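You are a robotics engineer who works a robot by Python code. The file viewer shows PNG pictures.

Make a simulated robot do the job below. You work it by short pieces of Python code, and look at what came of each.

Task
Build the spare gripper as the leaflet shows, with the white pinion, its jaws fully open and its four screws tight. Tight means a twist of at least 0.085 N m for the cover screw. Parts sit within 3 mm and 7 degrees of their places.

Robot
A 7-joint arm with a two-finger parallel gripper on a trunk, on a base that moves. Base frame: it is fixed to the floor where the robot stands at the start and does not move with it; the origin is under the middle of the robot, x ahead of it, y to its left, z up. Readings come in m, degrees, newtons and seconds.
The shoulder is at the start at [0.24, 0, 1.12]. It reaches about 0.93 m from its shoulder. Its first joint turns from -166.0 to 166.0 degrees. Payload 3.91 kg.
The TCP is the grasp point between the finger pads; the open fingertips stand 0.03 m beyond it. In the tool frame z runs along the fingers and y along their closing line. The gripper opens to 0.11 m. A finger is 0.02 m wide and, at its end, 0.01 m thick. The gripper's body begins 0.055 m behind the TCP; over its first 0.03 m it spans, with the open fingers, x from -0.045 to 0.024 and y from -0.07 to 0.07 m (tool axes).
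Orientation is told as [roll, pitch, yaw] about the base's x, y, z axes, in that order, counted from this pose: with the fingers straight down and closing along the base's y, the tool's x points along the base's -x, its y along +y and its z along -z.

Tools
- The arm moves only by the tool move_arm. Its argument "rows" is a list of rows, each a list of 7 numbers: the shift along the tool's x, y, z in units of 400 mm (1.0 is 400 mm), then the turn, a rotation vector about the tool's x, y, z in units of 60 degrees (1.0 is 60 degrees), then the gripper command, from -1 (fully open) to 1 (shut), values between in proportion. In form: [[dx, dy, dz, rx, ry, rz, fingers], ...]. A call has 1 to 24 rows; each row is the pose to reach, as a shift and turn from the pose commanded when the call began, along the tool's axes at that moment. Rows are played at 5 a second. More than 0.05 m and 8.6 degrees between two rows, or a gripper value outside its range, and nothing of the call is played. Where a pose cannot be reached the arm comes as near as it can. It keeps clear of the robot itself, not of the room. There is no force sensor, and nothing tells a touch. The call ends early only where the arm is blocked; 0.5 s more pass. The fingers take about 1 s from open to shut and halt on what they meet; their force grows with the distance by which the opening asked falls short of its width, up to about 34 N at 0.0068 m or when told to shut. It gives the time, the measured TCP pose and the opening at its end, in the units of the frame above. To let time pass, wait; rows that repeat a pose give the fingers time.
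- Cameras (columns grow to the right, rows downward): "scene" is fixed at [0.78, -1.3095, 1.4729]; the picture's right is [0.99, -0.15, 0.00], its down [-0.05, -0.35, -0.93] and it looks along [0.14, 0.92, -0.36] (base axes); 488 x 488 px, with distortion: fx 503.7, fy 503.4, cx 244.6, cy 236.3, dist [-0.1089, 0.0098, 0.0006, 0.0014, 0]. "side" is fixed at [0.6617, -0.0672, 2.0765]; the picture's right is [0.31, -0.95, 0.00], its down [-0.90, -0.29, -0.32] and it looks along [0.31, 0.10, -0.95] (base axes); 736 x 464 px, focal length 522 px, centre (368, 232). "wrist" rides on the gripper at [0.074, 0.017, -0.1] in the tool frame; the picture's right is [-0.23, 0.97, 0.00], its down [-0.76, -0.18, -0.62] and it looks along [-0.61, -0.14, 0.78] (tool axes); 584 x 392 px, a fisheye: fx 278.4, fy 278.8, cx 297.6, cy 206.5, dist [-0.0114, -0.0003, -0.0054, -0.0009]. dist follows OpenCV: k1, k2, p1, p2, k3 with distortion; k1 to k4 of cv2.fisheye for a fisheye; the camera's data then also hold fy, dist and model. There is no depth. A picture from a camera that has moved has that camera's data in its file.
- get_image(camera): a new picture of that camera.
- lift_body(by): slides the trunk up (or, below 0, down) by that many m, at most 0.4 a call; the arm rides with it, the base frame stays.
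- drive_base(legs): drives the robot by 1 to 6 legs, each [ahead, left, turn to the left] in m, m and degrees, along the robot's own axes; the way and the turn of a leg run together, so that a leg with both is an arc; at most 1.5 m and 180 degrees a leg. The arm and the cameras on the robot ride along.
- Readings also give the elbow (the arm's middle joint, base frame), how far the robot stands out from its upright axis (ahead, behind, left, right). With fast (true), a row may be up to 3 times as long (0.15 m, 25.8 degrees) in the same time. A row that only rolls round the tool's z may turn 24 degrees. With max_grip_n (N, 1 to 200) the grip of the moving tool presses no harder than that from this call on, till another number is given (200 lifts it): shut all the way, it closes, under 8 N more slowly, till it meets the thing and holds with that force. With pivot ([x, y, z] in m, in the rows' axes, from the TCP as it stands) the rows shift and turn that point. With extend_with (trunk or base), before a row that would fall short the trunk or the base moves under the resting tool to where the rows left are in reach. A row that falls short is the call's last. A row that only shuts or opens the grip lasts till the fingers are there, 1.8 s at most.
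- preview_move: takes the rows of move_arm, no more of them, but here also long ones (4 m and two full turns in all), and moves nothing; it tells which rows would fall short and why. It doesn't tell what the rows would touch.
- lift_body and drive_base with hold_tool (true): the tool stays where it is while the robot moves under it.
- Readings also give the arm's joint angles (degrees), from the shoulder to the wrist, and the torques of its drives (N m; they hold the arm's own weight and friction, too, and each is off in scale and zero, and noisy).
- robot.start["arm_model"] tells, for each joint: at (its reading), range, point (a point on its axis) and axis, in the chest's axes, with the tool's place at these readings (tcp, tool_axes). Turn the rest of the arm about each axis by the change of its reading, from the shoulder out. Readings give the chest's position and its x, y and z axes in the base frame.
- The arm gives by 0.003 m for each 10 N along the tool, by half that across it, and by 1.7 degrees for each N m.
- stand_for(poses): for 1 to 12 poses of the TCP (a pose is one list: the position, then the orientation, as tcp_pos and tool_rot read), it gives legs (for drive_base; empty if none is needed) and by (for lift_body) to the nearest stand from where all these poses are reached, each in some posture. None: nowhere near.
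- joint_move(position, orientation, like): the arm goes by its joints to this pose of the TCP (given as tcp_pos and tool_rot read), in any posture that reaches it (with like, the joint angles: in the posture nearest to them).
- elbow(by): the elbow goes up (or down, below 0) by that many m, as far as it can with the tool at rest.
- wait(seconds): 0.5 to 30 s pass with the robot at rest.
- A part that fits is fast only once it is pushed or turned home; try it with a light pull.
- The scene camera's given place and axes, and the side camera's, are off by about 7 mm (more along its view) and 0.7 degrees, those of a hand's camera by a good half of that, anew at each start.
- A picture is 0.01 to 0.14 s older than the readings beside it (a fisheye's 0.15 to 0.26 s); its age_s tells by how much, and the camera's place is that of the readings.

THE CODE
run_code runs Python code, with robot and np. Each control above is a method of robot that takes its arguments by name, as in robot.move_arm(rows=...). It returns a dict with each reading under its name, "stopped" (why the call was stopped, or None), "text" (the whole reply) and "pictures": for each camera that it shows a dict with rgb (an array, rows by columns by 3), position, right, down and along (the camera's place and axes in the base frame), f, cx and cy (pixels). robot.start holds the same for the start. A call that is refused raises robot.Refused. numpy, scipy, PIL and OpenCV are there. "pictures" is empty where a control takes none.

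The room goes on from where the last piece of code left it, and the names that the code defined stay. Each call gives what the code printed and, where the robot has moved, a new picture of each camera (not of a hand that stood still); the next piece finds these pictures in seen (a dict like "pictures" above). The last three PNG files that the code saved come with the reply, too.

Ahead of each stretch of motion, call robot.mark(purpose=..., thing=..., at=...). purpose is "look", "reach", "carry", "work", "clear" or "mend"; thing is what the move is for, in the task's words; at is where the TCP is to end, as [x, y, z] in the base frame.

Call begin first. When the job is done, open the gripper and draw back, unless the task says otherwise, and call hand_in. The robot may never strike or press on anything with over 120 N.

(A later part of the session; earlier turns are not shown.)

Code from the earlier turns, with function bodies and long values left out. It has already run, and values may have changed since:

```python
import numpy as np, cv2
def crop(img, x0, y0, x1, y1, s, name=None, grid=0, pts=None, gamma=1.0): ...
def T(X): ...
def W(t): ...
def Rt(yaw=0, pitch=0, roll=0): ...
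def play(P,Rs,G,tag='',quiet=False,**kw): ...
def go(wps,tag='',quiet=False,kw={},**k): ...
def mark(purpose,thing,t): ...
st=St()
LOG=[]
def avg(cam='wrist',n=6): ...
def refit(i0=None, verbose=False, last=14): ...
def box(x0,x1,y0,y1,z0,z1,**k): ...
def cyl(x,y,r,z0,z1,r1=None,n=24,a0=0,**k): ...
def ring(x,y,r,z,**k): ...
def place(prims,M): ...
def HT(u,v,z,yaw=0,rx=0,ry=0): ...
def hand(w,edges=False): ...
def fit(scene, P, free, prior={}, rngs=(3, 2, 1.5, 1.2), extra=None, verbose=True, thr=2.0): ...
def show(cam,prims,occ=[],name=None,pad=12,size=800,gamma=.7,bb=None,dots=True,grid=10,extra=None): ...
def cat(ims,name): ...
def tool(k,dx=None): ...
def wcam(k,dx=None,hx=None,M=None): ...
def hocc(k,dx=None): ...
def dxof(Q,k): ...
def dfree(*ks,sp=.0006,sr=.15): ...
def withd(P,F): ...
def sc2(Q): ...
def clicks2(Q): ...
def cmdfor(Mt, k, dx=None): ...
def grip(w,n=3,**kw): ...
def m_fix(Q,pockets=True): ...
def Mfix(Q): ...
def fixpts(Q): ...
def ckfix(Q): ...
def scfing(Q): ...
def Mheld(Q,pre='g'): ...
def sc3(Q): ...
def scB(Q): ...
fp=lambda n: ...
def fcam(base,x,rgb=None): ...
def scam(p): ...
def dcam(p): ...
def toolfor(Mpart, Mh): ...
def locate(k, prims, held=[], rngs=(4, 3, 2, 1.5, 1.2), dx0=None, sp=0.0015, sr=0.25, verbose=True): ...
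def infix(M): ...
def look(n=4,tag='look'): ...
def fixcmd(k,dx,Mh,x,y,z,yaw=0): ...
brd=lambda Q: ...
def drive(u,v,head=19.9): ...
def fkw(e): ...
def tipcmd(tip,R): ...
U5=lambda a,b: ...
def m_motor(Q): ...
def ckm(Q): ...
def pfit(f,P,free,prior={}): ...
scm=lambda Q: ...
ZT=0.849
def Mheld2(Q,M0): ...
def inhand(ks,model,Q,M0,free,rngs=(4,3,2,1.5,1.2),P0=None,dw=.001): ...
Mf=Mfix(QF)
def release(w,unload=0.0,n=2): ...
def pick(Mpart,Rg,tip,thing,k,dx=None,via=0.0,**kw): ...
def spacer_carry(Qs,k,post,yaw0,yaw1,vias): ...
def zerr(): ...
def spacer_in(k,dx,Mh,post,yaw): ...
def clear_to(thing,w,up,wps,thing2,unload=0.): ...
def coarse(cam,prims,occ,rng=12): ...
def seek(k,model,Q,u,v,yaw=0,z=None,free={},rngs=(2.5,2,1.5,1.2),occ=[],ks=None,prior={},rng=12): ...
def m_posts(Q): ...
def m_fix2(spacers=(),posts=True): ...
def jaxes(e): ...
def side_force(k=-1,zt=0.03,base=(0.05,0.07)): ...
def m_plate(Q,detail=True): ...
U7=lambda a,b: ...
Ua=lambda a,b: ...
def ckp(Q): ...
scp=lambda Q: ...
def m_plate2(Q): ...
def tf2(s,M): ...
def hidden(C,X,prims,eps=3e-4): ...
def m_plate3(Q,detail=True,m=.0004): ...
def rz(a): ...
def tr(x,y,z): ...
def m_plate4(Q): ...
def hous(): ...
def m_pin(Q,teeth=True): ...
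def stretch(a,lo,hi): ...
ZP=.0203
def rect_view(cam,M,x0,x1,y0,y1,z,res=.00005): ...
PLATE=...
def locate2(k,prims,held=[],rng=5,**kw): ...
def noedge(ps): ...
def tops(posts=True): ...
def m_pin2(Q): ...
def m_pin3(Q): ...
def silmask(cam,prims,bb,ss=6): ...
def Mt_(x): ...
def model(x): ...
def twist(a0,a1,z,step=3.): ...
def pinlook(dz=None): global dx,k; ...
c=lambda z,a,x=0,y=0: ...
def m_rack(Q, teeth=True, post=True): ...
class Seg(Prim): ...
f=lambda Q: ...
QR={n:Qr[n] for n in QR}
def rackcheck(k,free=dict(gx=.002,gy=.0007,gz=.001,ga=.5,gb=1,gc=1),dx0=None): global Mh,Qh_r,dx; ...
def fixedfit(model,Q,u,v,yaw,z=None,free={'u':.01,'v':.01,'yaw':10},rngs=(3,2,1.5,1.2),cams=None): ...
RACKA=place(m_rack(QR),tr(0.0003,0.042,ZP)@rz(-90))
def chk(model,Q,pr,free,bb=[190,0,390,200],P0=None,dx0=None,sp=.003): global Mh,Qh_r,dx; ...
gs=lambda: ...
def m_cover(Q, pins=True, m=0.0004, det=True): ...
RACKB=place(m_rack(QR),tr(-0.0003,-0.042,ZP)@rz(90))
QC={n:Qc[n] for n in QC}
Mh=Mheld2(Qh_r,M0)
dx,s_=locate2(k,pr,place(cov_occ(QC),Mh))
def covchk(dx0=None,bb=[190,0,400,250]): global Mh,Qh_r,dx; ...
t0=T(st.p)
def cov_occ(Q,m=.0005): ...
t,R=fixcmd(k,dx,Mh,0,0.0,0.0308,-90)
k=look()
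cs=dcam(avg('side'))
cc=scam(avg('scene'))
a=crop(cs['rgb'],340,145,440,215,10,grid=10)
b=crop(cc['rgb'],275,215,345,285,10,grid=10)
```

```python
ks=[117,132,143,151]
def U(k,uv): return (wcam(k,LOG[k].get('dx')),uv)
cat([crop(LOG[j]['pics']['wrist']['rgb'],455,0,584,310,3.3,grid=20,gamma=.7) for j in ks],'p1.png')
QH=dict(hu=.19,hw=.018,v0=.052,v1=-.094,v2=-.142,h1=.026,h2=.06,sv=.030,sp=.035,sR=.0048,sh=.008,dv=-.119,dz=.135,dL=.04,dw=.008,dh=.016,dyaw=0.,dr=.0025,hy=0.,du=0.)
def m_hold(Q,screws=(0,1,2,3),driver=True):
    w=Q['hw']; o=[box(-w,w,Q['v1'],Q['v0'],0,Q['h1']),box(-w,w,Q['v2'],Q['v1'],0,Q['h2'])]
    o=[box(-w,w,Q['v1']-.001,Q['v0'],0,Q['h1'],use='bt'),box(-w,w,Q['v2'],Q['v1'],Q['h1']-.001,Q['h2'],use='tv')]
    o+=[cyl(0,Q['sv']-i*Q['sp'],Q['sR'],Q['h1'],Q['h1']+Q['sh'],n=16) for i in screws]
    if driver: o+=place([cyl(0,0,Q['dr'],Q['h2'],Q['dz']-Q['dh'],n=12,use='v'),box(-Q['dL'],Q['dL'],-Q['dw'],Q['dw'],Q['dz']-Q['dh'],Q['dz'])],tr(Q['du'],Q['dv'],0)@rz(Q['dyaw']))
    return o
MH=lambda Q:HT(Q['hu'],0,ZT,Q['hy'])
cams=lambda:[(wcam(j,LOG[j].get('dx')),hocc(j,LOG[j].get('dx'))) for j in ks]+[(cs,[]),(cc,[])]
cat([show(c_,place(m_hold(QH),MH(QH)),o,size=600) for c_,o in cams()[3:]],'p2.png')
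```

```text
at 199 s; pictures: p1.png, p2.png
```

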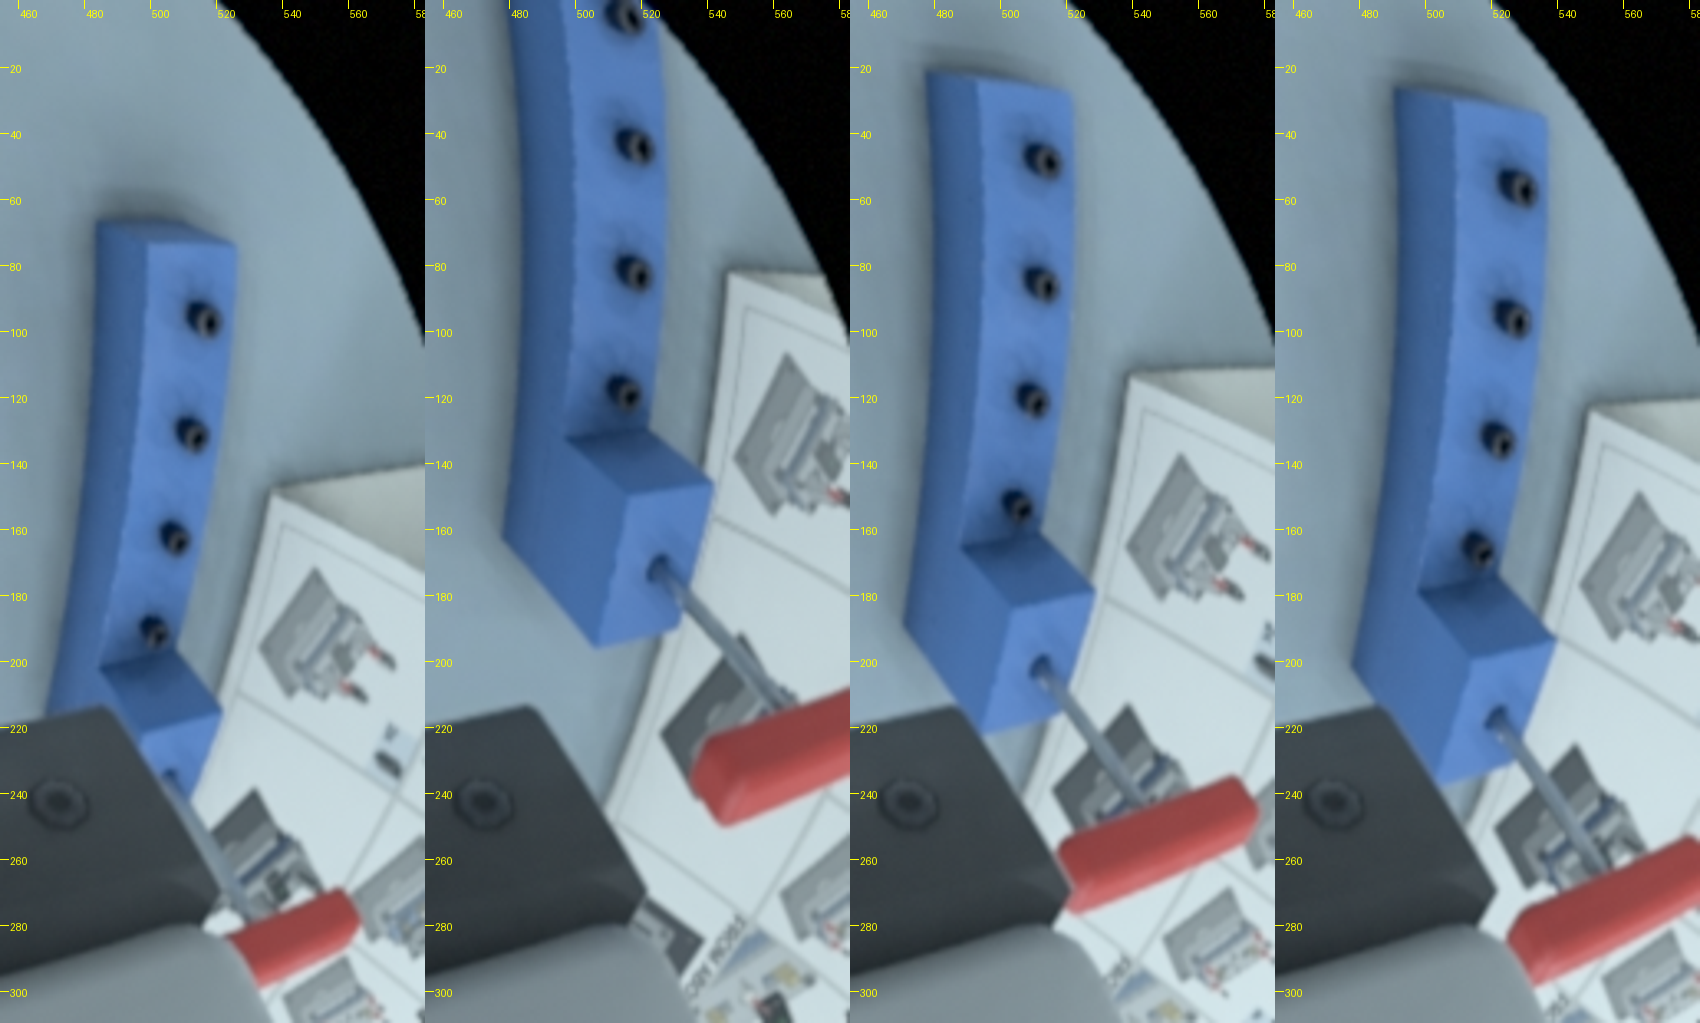

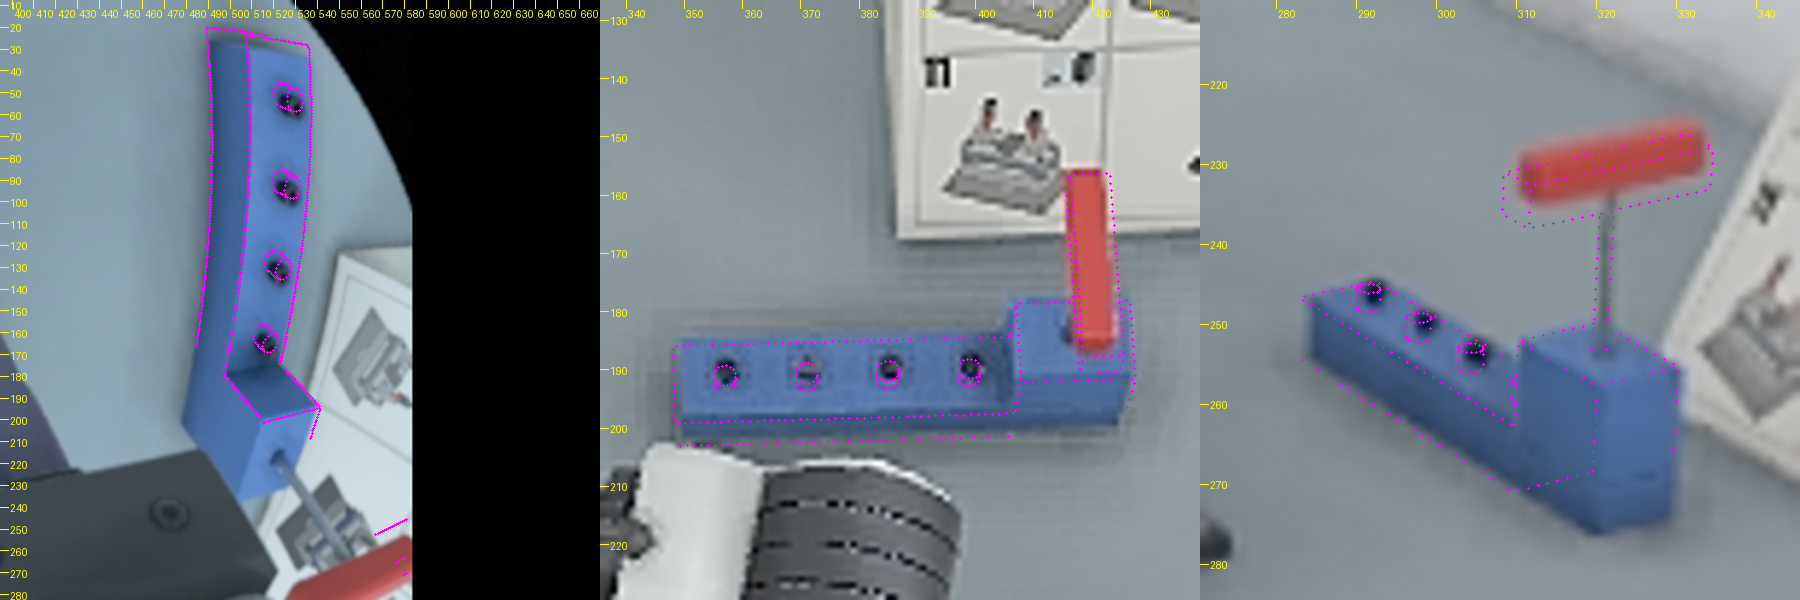

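```python
QH.update(v0=.048,sv=.028,dz=.141,dh=.017,dL=.037,v1=-.093,v2=-.139,dv=-.117,sh=.007,sR=.0045)
def body(j): return place([box(-.018,.0235,-.07,.07,-.09,-.055,edges=False),box(-.03,.0235,-.07,.07,-.14,-.085,edges=False)]+hand(LOG[j]['w'])[:-1],tool(j,LOG[j].get('dx')))
F=dict(hu=.004,hw=.002,v0=.004,v1=.004,v2=.004,h1=.003,h2=.003,sv=.003,sp=.001,sR=.001,sh=.002,dv=.003,dz=.005,dL=.004,dw=.002,dh=.003,dyaw=3.,hy=1.,du=.002)
F.update(dfree(*ks,sp=.0005,sr=.2))
f=lambda Q:[(wcam(j,np.array(LOG[j]['dx'])+dxof(Q,j)),place(m_hold(Q),MH(Q)),hocc(j,LOG[j]['dx'])) for j in ks]+[(cc,place(m_hold(Q),MH(Q)),[])]
Qh=fit(f,withd(QH,F),F,rngs=(4,3,2,1.5,1.2))
s_=f(Qh); cat([show(*s_[1],size=900,bb=[440,0,584,280]),show(*s_[3],size=900,bb=[440,10,584,300]),show(*s_[4],size=700)],'p1.png')
```

```text
hu=0.1919(0.0003) hw=0.0181(0.0000) v0=0.0472(0.0004) v1=-0.0931(0.0004) v2=-0.1427(0.0004) h1=0.0267(0.0001) h2=0.0598(0.0001) sv=0.0275(0.0004) sp=0.0350(0.0001) sR=0.0048(0.0000) sh=0.0086(0.0001) dv=-0.1180(0.0004) dz=0.1422(0.0002) dL=0.0381(0.0006) dw=0.0050(0.0002) dh=0.0178(0.0002) dyaw=-0.6286(0.4566) hy=-0.1011(0.1116) du=0.0002(0.0003) dx117=0.0001(0.0004) dy117=0.0002(0.0004) dz117=0.0005(0.0004) ra117=-0.0578(0.1156) rb117=-0.2189(0.1085) rc117=0.0558(0.1070) dx132=-0.0001(0.0003) dy132=0.0002(0.0004) dz132=0.0011(0.0004) ra132=0.1969(0.1086) rb132=-0.7082(0.0968) rc132=-0.1638(0.1079) dx143=0.0010(0.0003) dy143=-0.0003(0.0004) dz143=-0.0004(0.0004) ra143=-0.0915(0.1080) rb143=0.1167(0.0981) rc143=0.1397(0.1058) dx151=0.0008(0.0003) dy151=-0.0000(0.0004) dz151=0.0004(0.0004) ra151=-0.2238(0.1082) rb151=-0.2322(0.1018) rc151=0.3356(0.1087)
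  n 366 mad 0.11;  n 583 mad 0.11;  n 523 mad 0.18;  n 485 mad 0.11;  n 195 mad 0.21;
at 199 s; pictures: p1.png
```

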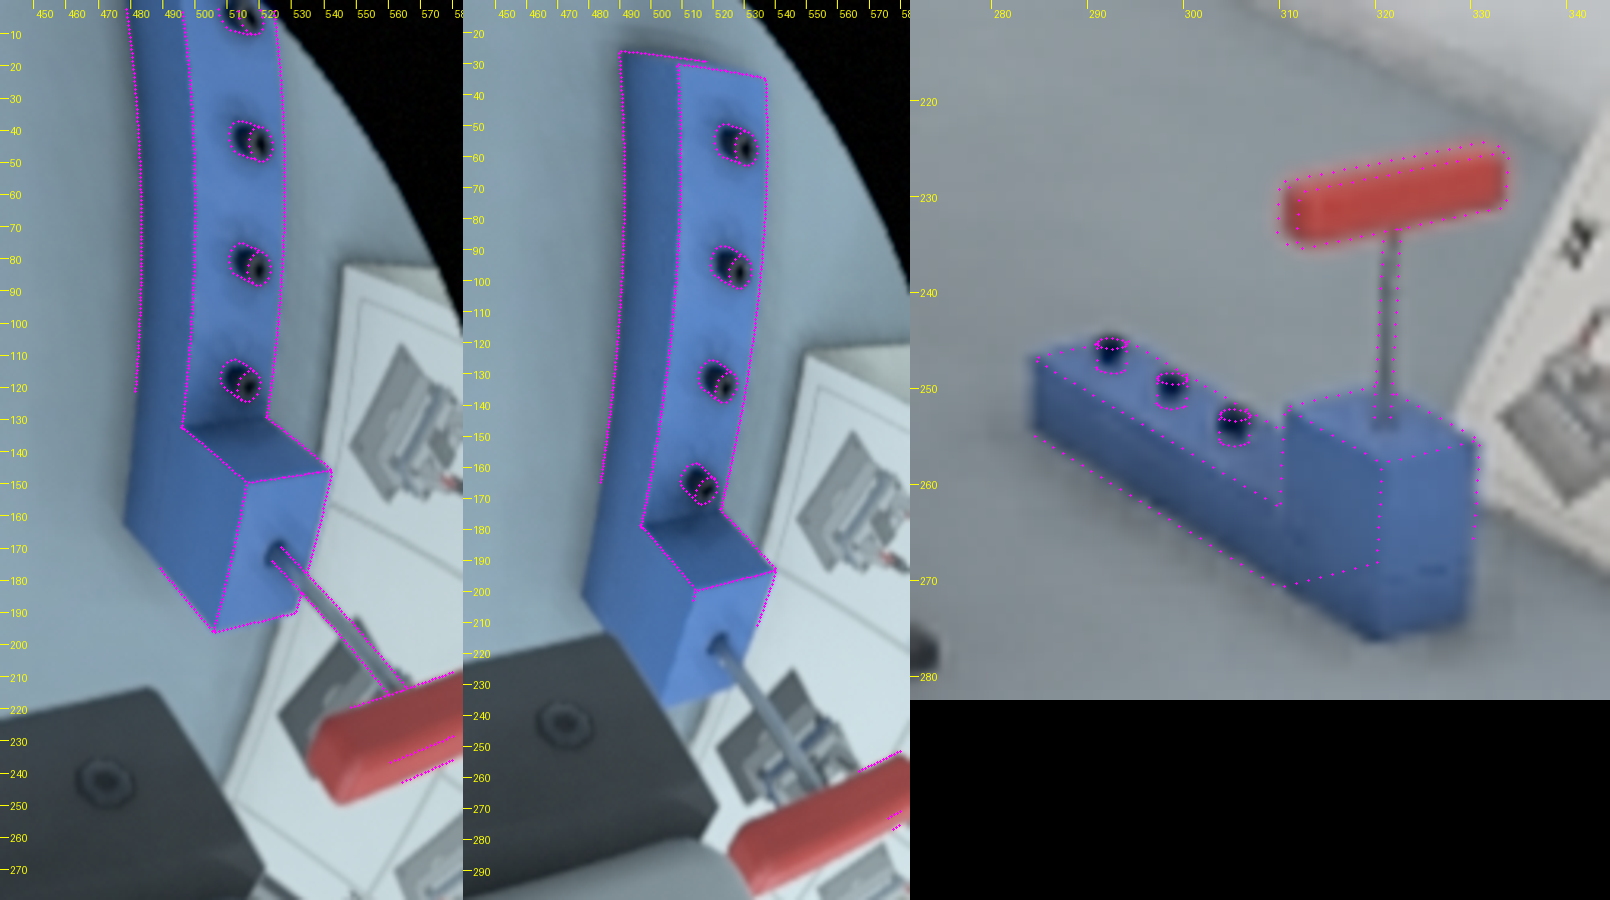

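```python
QH={n:Qh[n] for n in QH}; QH['dw']=.007
su=QH['hu']; sv=lambda i:QH['sv']-i*QH['sp']; ZH=ZT+QH['h1']
wps=[([su-0.02,sv(0),0.985],Rt(-90),0.024),([su,sv(0),0.97],Rt(-90),0.024),([su,sv(0),ZH+0.008+0.012+0.03],Rt(-90),0.024)]
t0=T(st.p); mark('clear','cover',t0+[0,0,.035]); release(0.072,0.0015,2); mark('reach','first screw',wps[-1][0])
go([(t0+[0,0,.035],None),(t0+[.05,.01,.04],None,0.072)]+wps[1:],'hover',blend=.025)
k=look(); refit()
def holdfit(k,screws,free={}):
    # tool pose from the known holder
    pr_=place(m_hold(QH,screws),MH(QH))
    dx,s_=locate2(k,pr_,[],rng=6,sp=.002); return dx,s_
dx,s_=holdfit(k,(0,1,2,3))
cat([show(*s_,size=900,bb=[200,60,400,260]),show(*s_,size=900,bb=[265,115,325,175])],'p1.png')
```

```text
#153 t 202.5 T [0.1923 0.0291 0.9274] rpy [  0.1  -0.1 -89.9] w 0.0236 | meas-cmd mm [0.4 1.6 1.7] deg [-0.1 -0.1  0.1] stopped None
   q [-28.1, 85.0, 90.4, 98.2, -85.0, -90.3, 20.2] tq [1.04, 23.49, -8.09, 1.01, 0.15, 0.15, -0.04] elbow [0.0352 0.3529 1.1318] chest z 1.1647
coarse [-2.5 -1.5]
dx154=0.0011(0.0002) dy154=-0.0011(0.0002) dz154=-0.0004(0.0003) ra154=-0.1739(0.1481) rb154=-0.2289(0.1663) rc154=-0.2111(0.0781)
  n 233 mad 0.20;
at 203 s; pictures: scene, wrist, side, p1.png
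```

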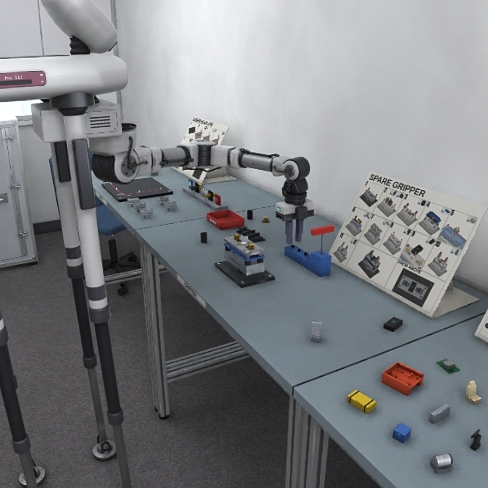

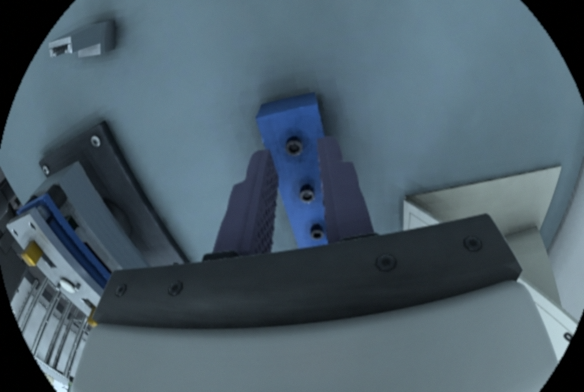

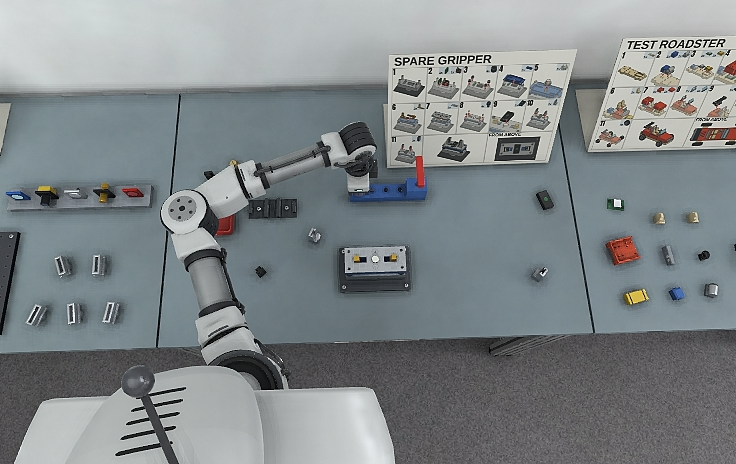

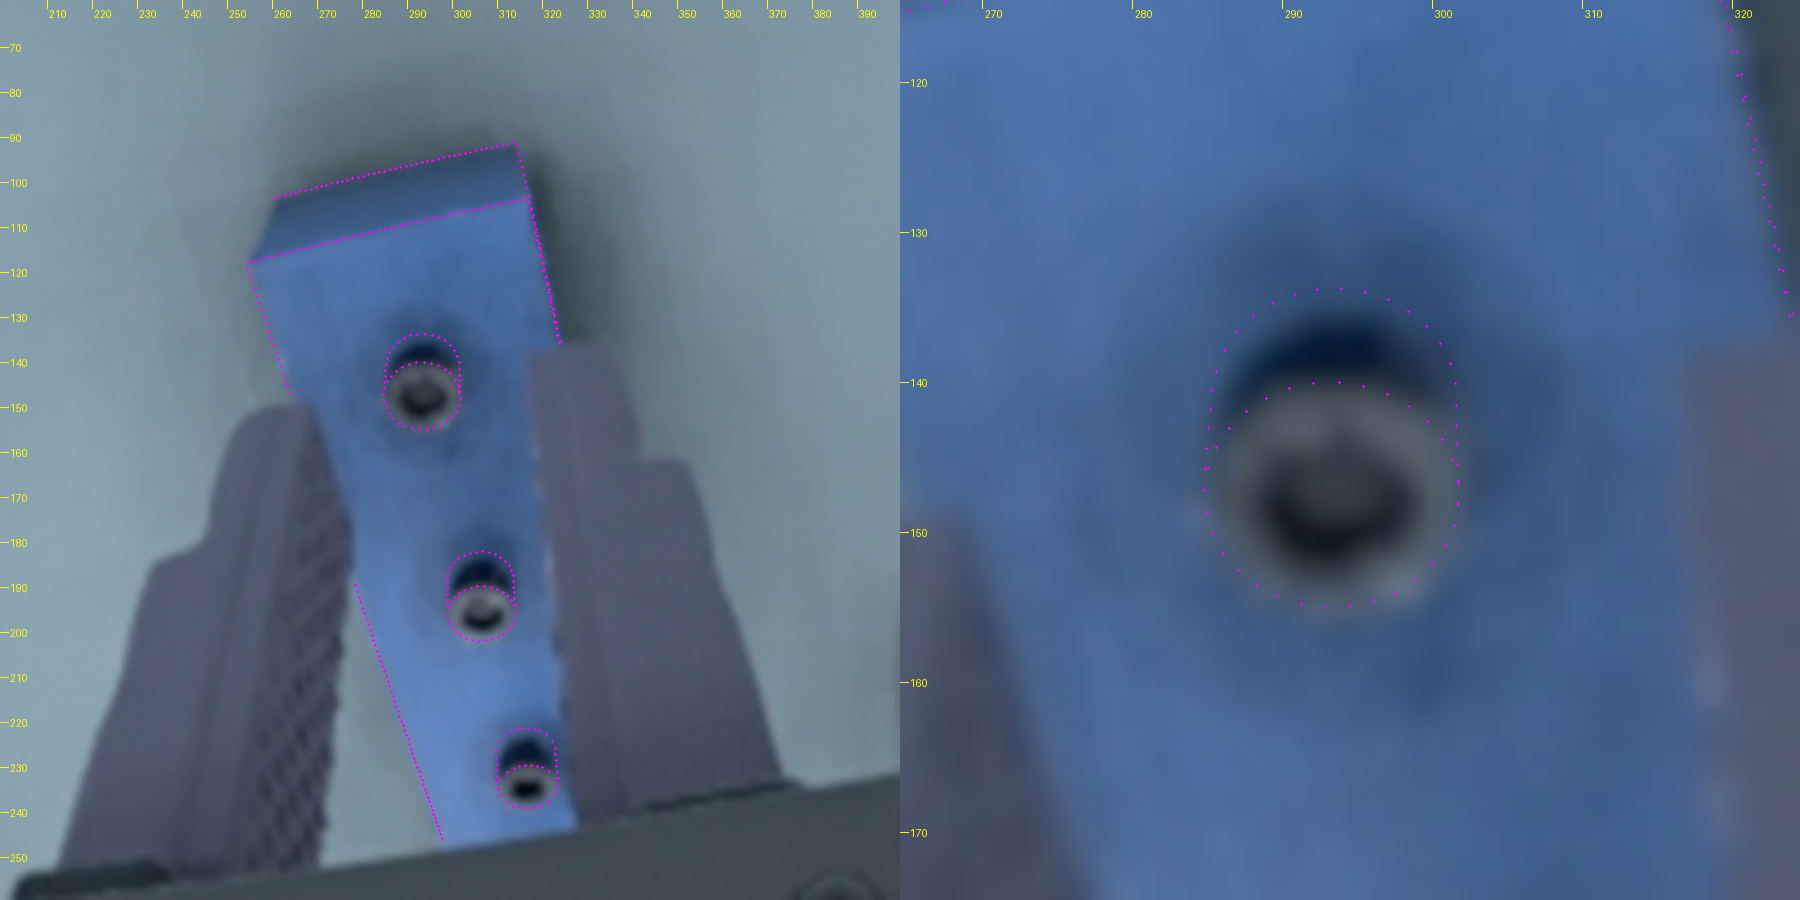

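```python
ZC=0.0365   # cover top in the fixture frame
HT_=ZH+QH['sh']
Mp=HT(su,sv(0),HT_,-90)     # screw frame: origin at the head's top
M0=pick(Mp,Rt(-90),[su,sv(0),ZH+0.0015],'first screw',k,dx)
print(np.round(M0,4))
Mt=toolfor(Mf@tr(.02,.06,ZC+0.036)@rz(-115),M0); t=T(Mt[:3,3]); R=Mt[:3,:3]; print(t)
if st.r['grip_width']>0.006:
    t0=T(st.p); mark('carry','first screw',t-[0,0,0.02])
    go([(t0+[0,0,.04],None),(np.r_[t0[:2]*.7+t[:2]*.3,1.005],None),(np.r_[t[:2],1.008],R),(t,R)],'carry',blend=.02)
    k=look(); refit()
    crop(LOG[k]['pics']['wrist']['rgb'],240,100,350,210,9,'p1.png',grid=10,gamma=.7)
```

```text
#156 t 204.8 T [0.1899 0.0286 0.9094] rpy [  0.   -0.1 -89.9] w 0.0087 | meas-cmd mm [-0.9  0.   1.8] deg [-0.27 -0.23 -0.11] stopped None
   q [-28.3, 83.4, 91.7, 98.3, -83.3, -89.2, 20.2] tq [0.51, 23.02, -8.36, 1.43, 0.11, 0.04, -0.03] elbow [0.0331 0.3536 1.1234] chest z 1.1646
[[-1.      0.      0.      0.    ]
 [ 0.      1.      0.      0.    ]
 [ 0.      0.     -1.      0.0229]
 [ 0.      0.      0.      1.    ]]
[0.0156 0.0531 0.9977]
#157 t 207.0 T [0.0156 0.0552 0.9988] rpy [  -0.2    0.  -115.3] w 0.0086 | meas-cmd mm [0.  2.1 1.1] deg [ 0.09  0.18 -0.22] stopped None
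   q [-38.4, 86.7, 81.1, 132.6, -93.6, -98.8, 21.6] tq [0.13, 17.54, -7.23, 1.01, 0.13, 0.13, -0.12] elbow [0.0018 0.4116 1.1473] chest z 1.162
at 207 s; pictures: scene, wrist, side, p1.png
```

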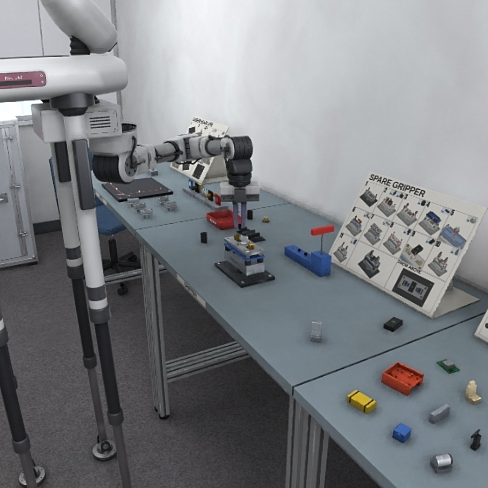

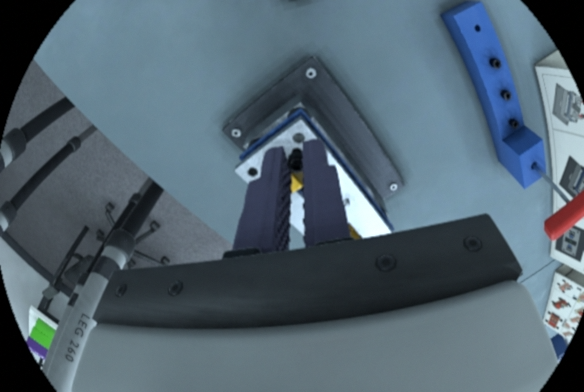

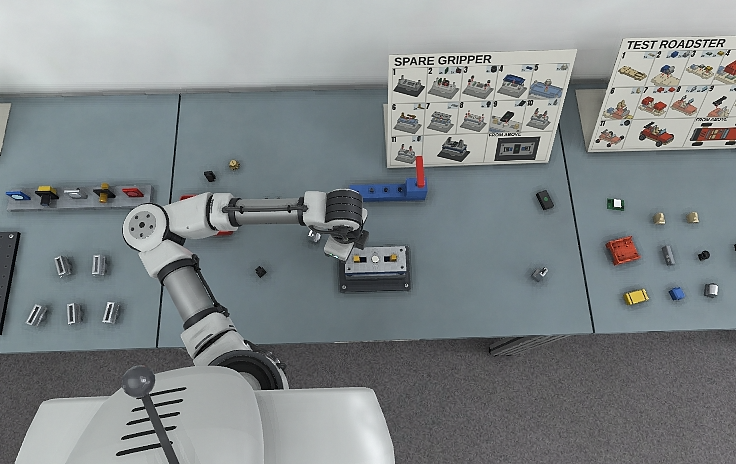

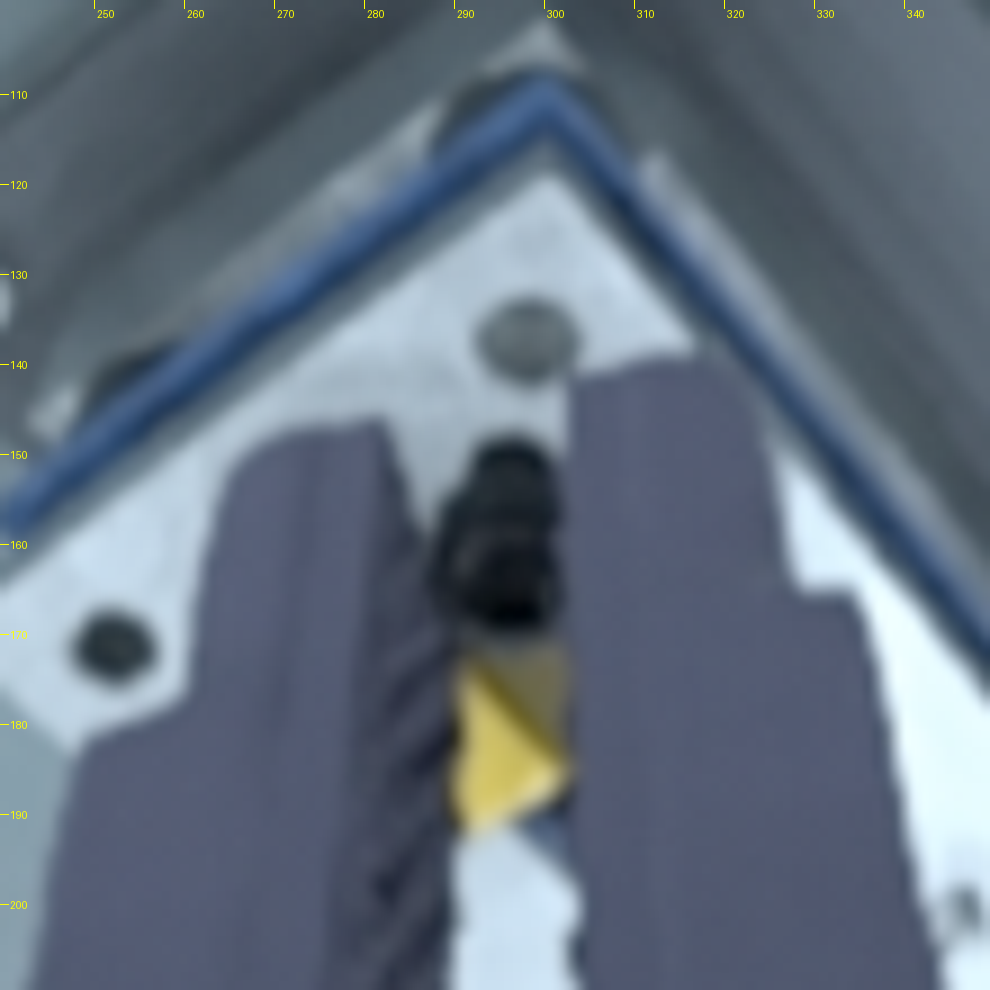

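```python
QS=dict(sR=.0048,sH=.006,sr=.0027,sL=.010,so=.0028)
def m_screw(Q,det=True):
    return [cyl(0,0,Q['sR'],-Q['sH'],0,n=20),cyl(0,0,Q['sr'],-Q['sH']-Q['sL'],-Q['sH'],n=16,use='bv')]+([ring(0,0,Q['so'],0,n=12)] if det else [])
CV=dict(cu=-.0003,cv=-.0003,cz=.0323,cy=-90.1)
Mc=lambda Q:tr(Q['cu'],Q['cv'],Q['cz'])@rz(Q['cy'])
def cov_top(Q,pins=True):
    o=m_cover(QC,pins); o[0].use='t'; return o
def asm(Q=None,extra=[]):
    Q=Q or CV
    return place(tops(posts=False)+place(cov_top(QC),Mc(Q))+[box(-.006,.006,s*.042-.006,s*.042+.006,.03,ZP+QR['kH'],use='t') for s in(-1,1)]+[cyl(0,0,.008,.03,ZP+.0192,use='t')]+noedge([box(-.029,.029,-.069,.069,-.028,.0283)])+extra,Mf)
dx,s_=locate2(k,asm(),place(m_screw(QS),M0))
F={**dfree(k,sp=.002,sr=.25),'cu':.0005,'cv':.0005,'cz':.001,'cy':.5}
P={**CV,**dict(zip(dfree(k),dx))}
f=lambda Q:[(wcam(k,dxof(Q,k)),asm(Q),hocc(k,dxof(Q,k))+place(m_screw(QS),tool(k,dxof(Q,k))@M0))]
Qa=fit(f,P,F,prior={n:0 for n in dfree(k)},rngs=(2,1.5,1.2)); dx=dxof(Qa,k)
a=show(*f(Qa)[0],size=900,bb=[215,40,415,240])
Qh_r,s1=inhand([k],m_screw,QS,M0,dict(gx=.002,gy=.0003,gz=.001,sL=.004,sr=.0005,sH=.001),rngs=(3,2,1.5,1.2),P0=dict(gz=-.001),thr=1.) if False else inhand([k],m_screw,QS,M0,dict(gx=.002,gy=.0003,gz=.001,sL=.004,sr=.0005,sH=.001),rngs=(3,2,1.5,1.2),P0=dict(gz=-.001))
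Mh=Mheld2(Qh_r,M0); print(infix(tool(k,dx)@Mh))
cat([a,show(*s1[0],size=900,bb=[275,135,315,180],gamma=.5)],'p1.png')
crop(avg('scene')['rgb'],220,205,270,255,16,'p2.png',grid=10,gamma=.7)
```

```text
coarse [1. 2.]
dx158=-0.0002(0.0001) dy158=0.0011(0.0001) dz158=0.0004(0.0002) ra158=0.3472(0.0629) rb158=-0.4019(0.0735) rc158=-0.3527(0.0544)
  n 285 mad 0.10;
dx158=-0.0002(0.0003) dy158=0.0012(0.0002) dz158=0.0006(0.0003) ra158=0.3334(0.0898) rb158=-0.3966(0.1100) rc158=-0.2659(0.0776) cu=-0.0001(0.0002) cv=-0.0001(0.0002) cz=0.0327(0.0004) cy=-89.9553(0.0982)
  n 285 mad 0.10;
gx=-0.0003(0.0005) gy=0.0001(0.0002) gz=-0.0002(0.0009) sL=0.0090(0.0008) sr=0.0026(0.0002) sH=0.0058(0.0005)
  n 32 mad 0.19;
(array([19.89, 61.78, 73.58]), array([   0.22,    0.44, -115.31]))
at 207 s; pictures: p1.png, p2.png
```

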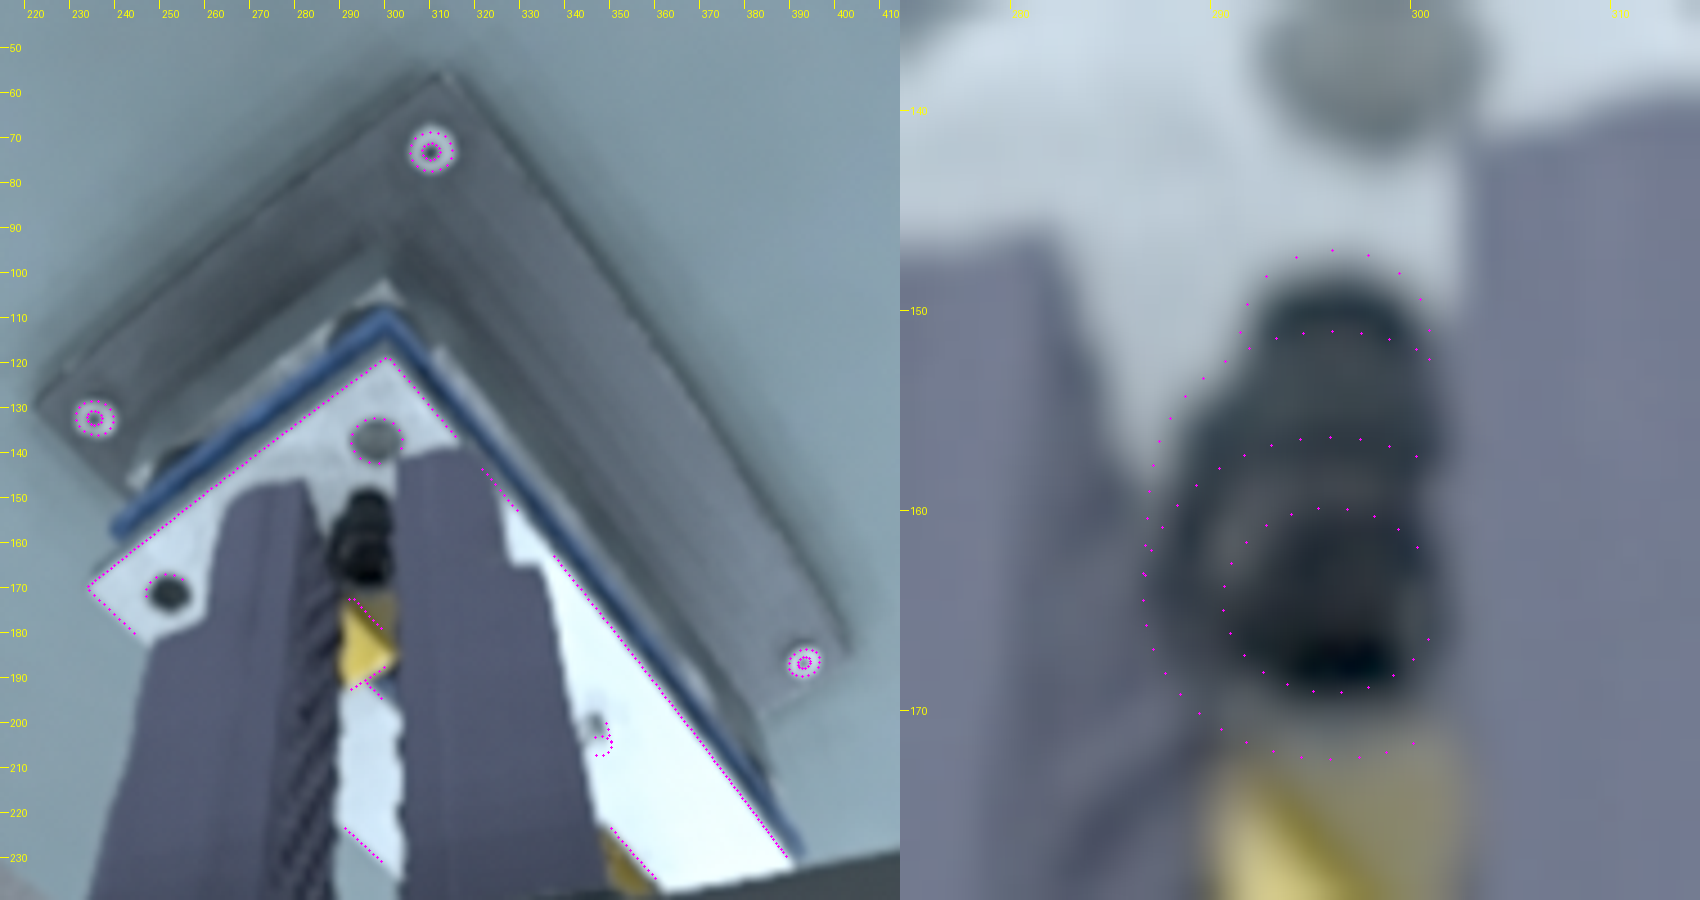

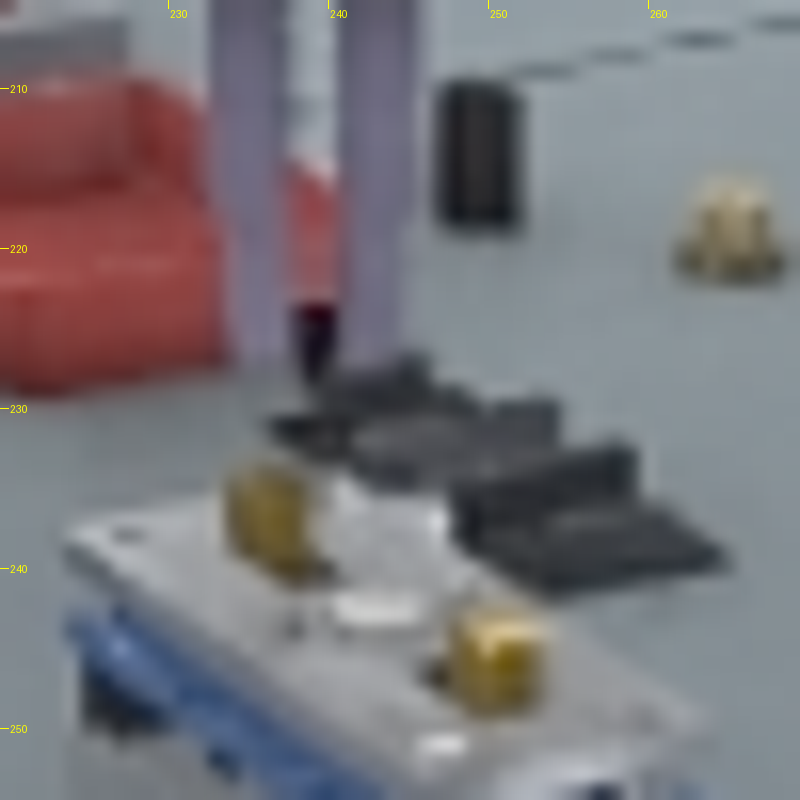

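```python
CV.update(cu=-.0001,cv=-.0001,cz=.0326,cy=-89.97); ZC=.0366
QS.update(sL=.0092,sr=.0026,sH=.0059)
FS=dict(gx=.0015,gy=.0002,gz=.0007)
SCREWS=[]
def scrchk(dx0=None,P0=None,bb=[215,40,415,240]):
    global Qh_r,Mh,dx
    Qh_r,s1=inhand([k],m_screw,QS,M0,FS,rngs=(2.5,2,1.5,1.2),P0=P0); Mh=Mheld2(Qh_r,M0)
    pr_=asm(extra=SCREWS)
    if dx0 is None: dx,s_=locate2(k,pr_,place(m_screw(QS),Mh))
    else: dx,s_=locate(k,pr_,place(m_screw(QS),Mh),dx0=dx0,rngs=(3,2,1.5,1.2),sp=.003)
    print(infix(tool(k,dx)@Mh),side_force(),'zerr',round(zerr()*1000,1),'dz',round(dx[2]*1000,1))
    cat([show(*s1[0],size=800,bb=[275,135,315,180],gamma=.5),show(*s_,size=800,bb=bb)],'p1.png')
t,R=fixcmd(k,dx,Mh,.02,.06,ZC+.018,-115); print(t,T(st.p)); t0=T(st.p)
go([(np.r_[t[:2],t0[2]-.008],R),(t,R)],'screw',acc=0.004,blend=.004)
k=look(); scrchk(P0=gs())
```

```text
[0.0156 0.0516 0.9793] [0.0153 0.0533 0.9983]
#159 t 208.5 T [0.0144 0.0528 0.9796] rpy [   0.    -0.5 -114.8] w 0.0086 | meas-cmd mm [-1.1  1.2  0.3] deg [-0.12 -0.19  0.02] stopped None
   q [-38.5, 84.9, 84.0, 132.7, -90.5, -97.4, 21.2] tq [-0.15, 17.61, -7.37, 0.92, 0.02, 0.17, -0.04] elbow [0.0008 0.4095 1.1348] chest z 1.1621
gx=-0.0003(0.0003) gy=0.0001(0.0001) gz=-0.0004(0.0006)
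  n 32 mad 0.30;
coarse [-0.5  1.5]
dx160=-0.0003(0.0001) dy160=-0.0000(0.0001) dz160=-0.0011(0.0002) ra160=0.1129(0.0589) rb160=-0.5048(0.0747) rc160=-0.0737(0.0649)
  n 241 mad 0.10;
(array([20.02, 58.61, 52.68]), array([   0.19,   -0.15, -114.81])) [ 0.3 -0.1] zerr -0.2 dz -1.1
at 209 s; pictures: scene, wrist, side, p1.png
```

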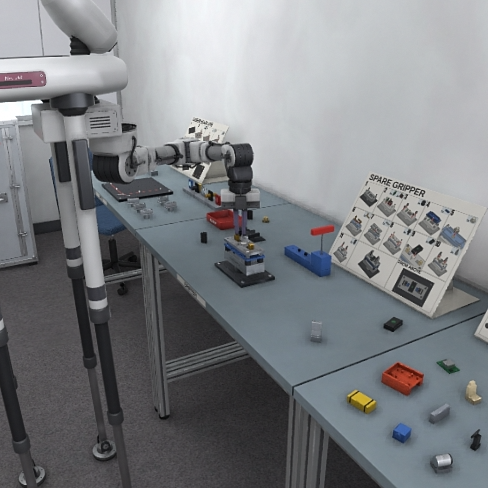

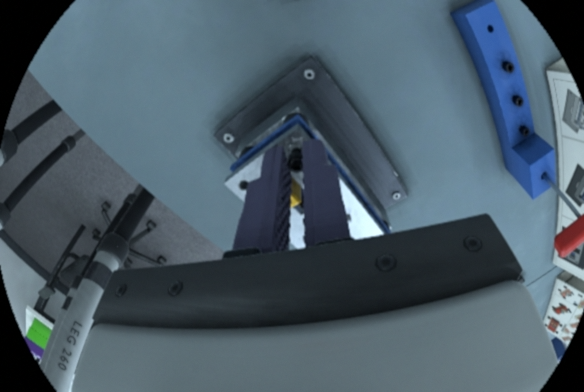

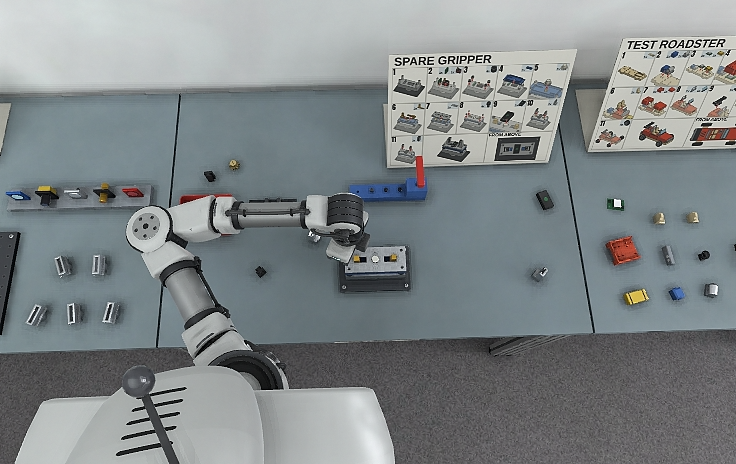

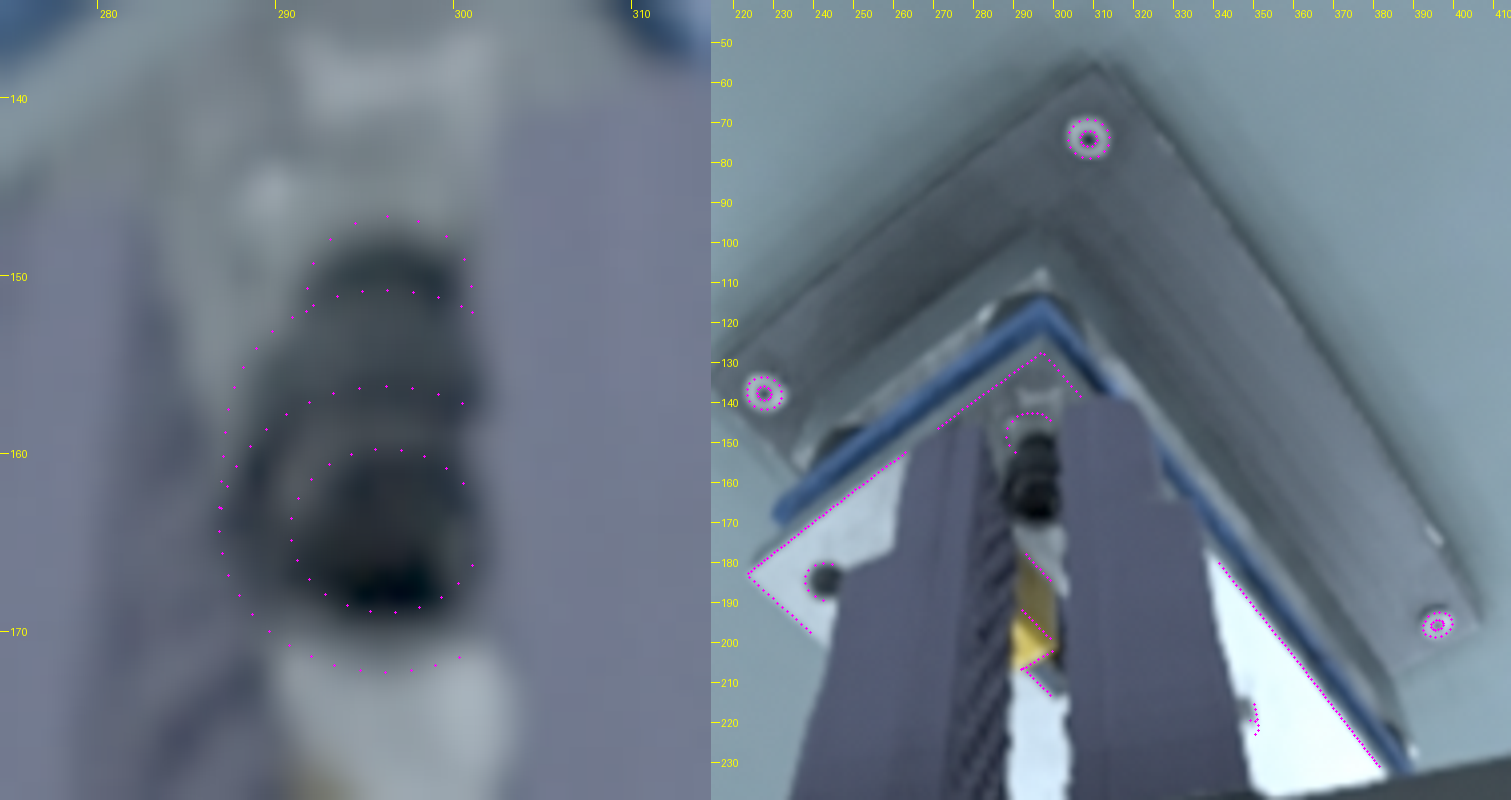

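```python
t,R=fixcmd(k,dx,Mh,.02,.0599,0.0500,-115); print(t,T(st.p)); t0=T(st.p)
play([W(np.r_[t[:2],t0[2]]),W(np.r_[t[:2],t0[2]-.001]),W(t)],[R]*3,[st.g]*3,'screw'); LOG[-1]['contact']=True
k=look(); LOG[-1]['contact']=True; scrchk(dx0=dx,P0=gs())
```

```text
[0.0156 0.0528 0.9767] [0.0156 0.0516 0.9793]
#161 t 209.9 T [0.0156 0.0525 0.9761] rpy [  -0.1   -0.5 -114.8] w 0.0086 | meas-cmd mm [-0.  -0.3 -0.6] deg [-0.3  -0.2   0.21] stopped None
   q [-38.6, 84.7, 84.4, 132.7, -90.1, -97.3, 21.4] tq [0.73, 17.5, -6.57, 0.9, 0.09, 0.12, -0.13] elbow [0.0034 0.4107 1.1302] chest z 1.1621
gx=-0.0002(0.0003) gy=0.0002(0.0001) gz=-0.0005(0.0006)
  n 32 mad 0.39;
dx162=0.0001(0.0001) dy162=-0.0007(0.0001) dz162=-0.0008(0.0002) ra162=-0.1056(0.0613) rb162=-0.5579(0.0746) rc162=0.0974(0.0660)
  n 233 mad 0.11;
(array([20.34, 59.06, 50.17]), array([   0.14,   -0.18, -114.83])) [ 0.1 -0. ] zerr -0.8 dz -0.8
at 210 s; pictures: scene, wrist, side, p1.png
```

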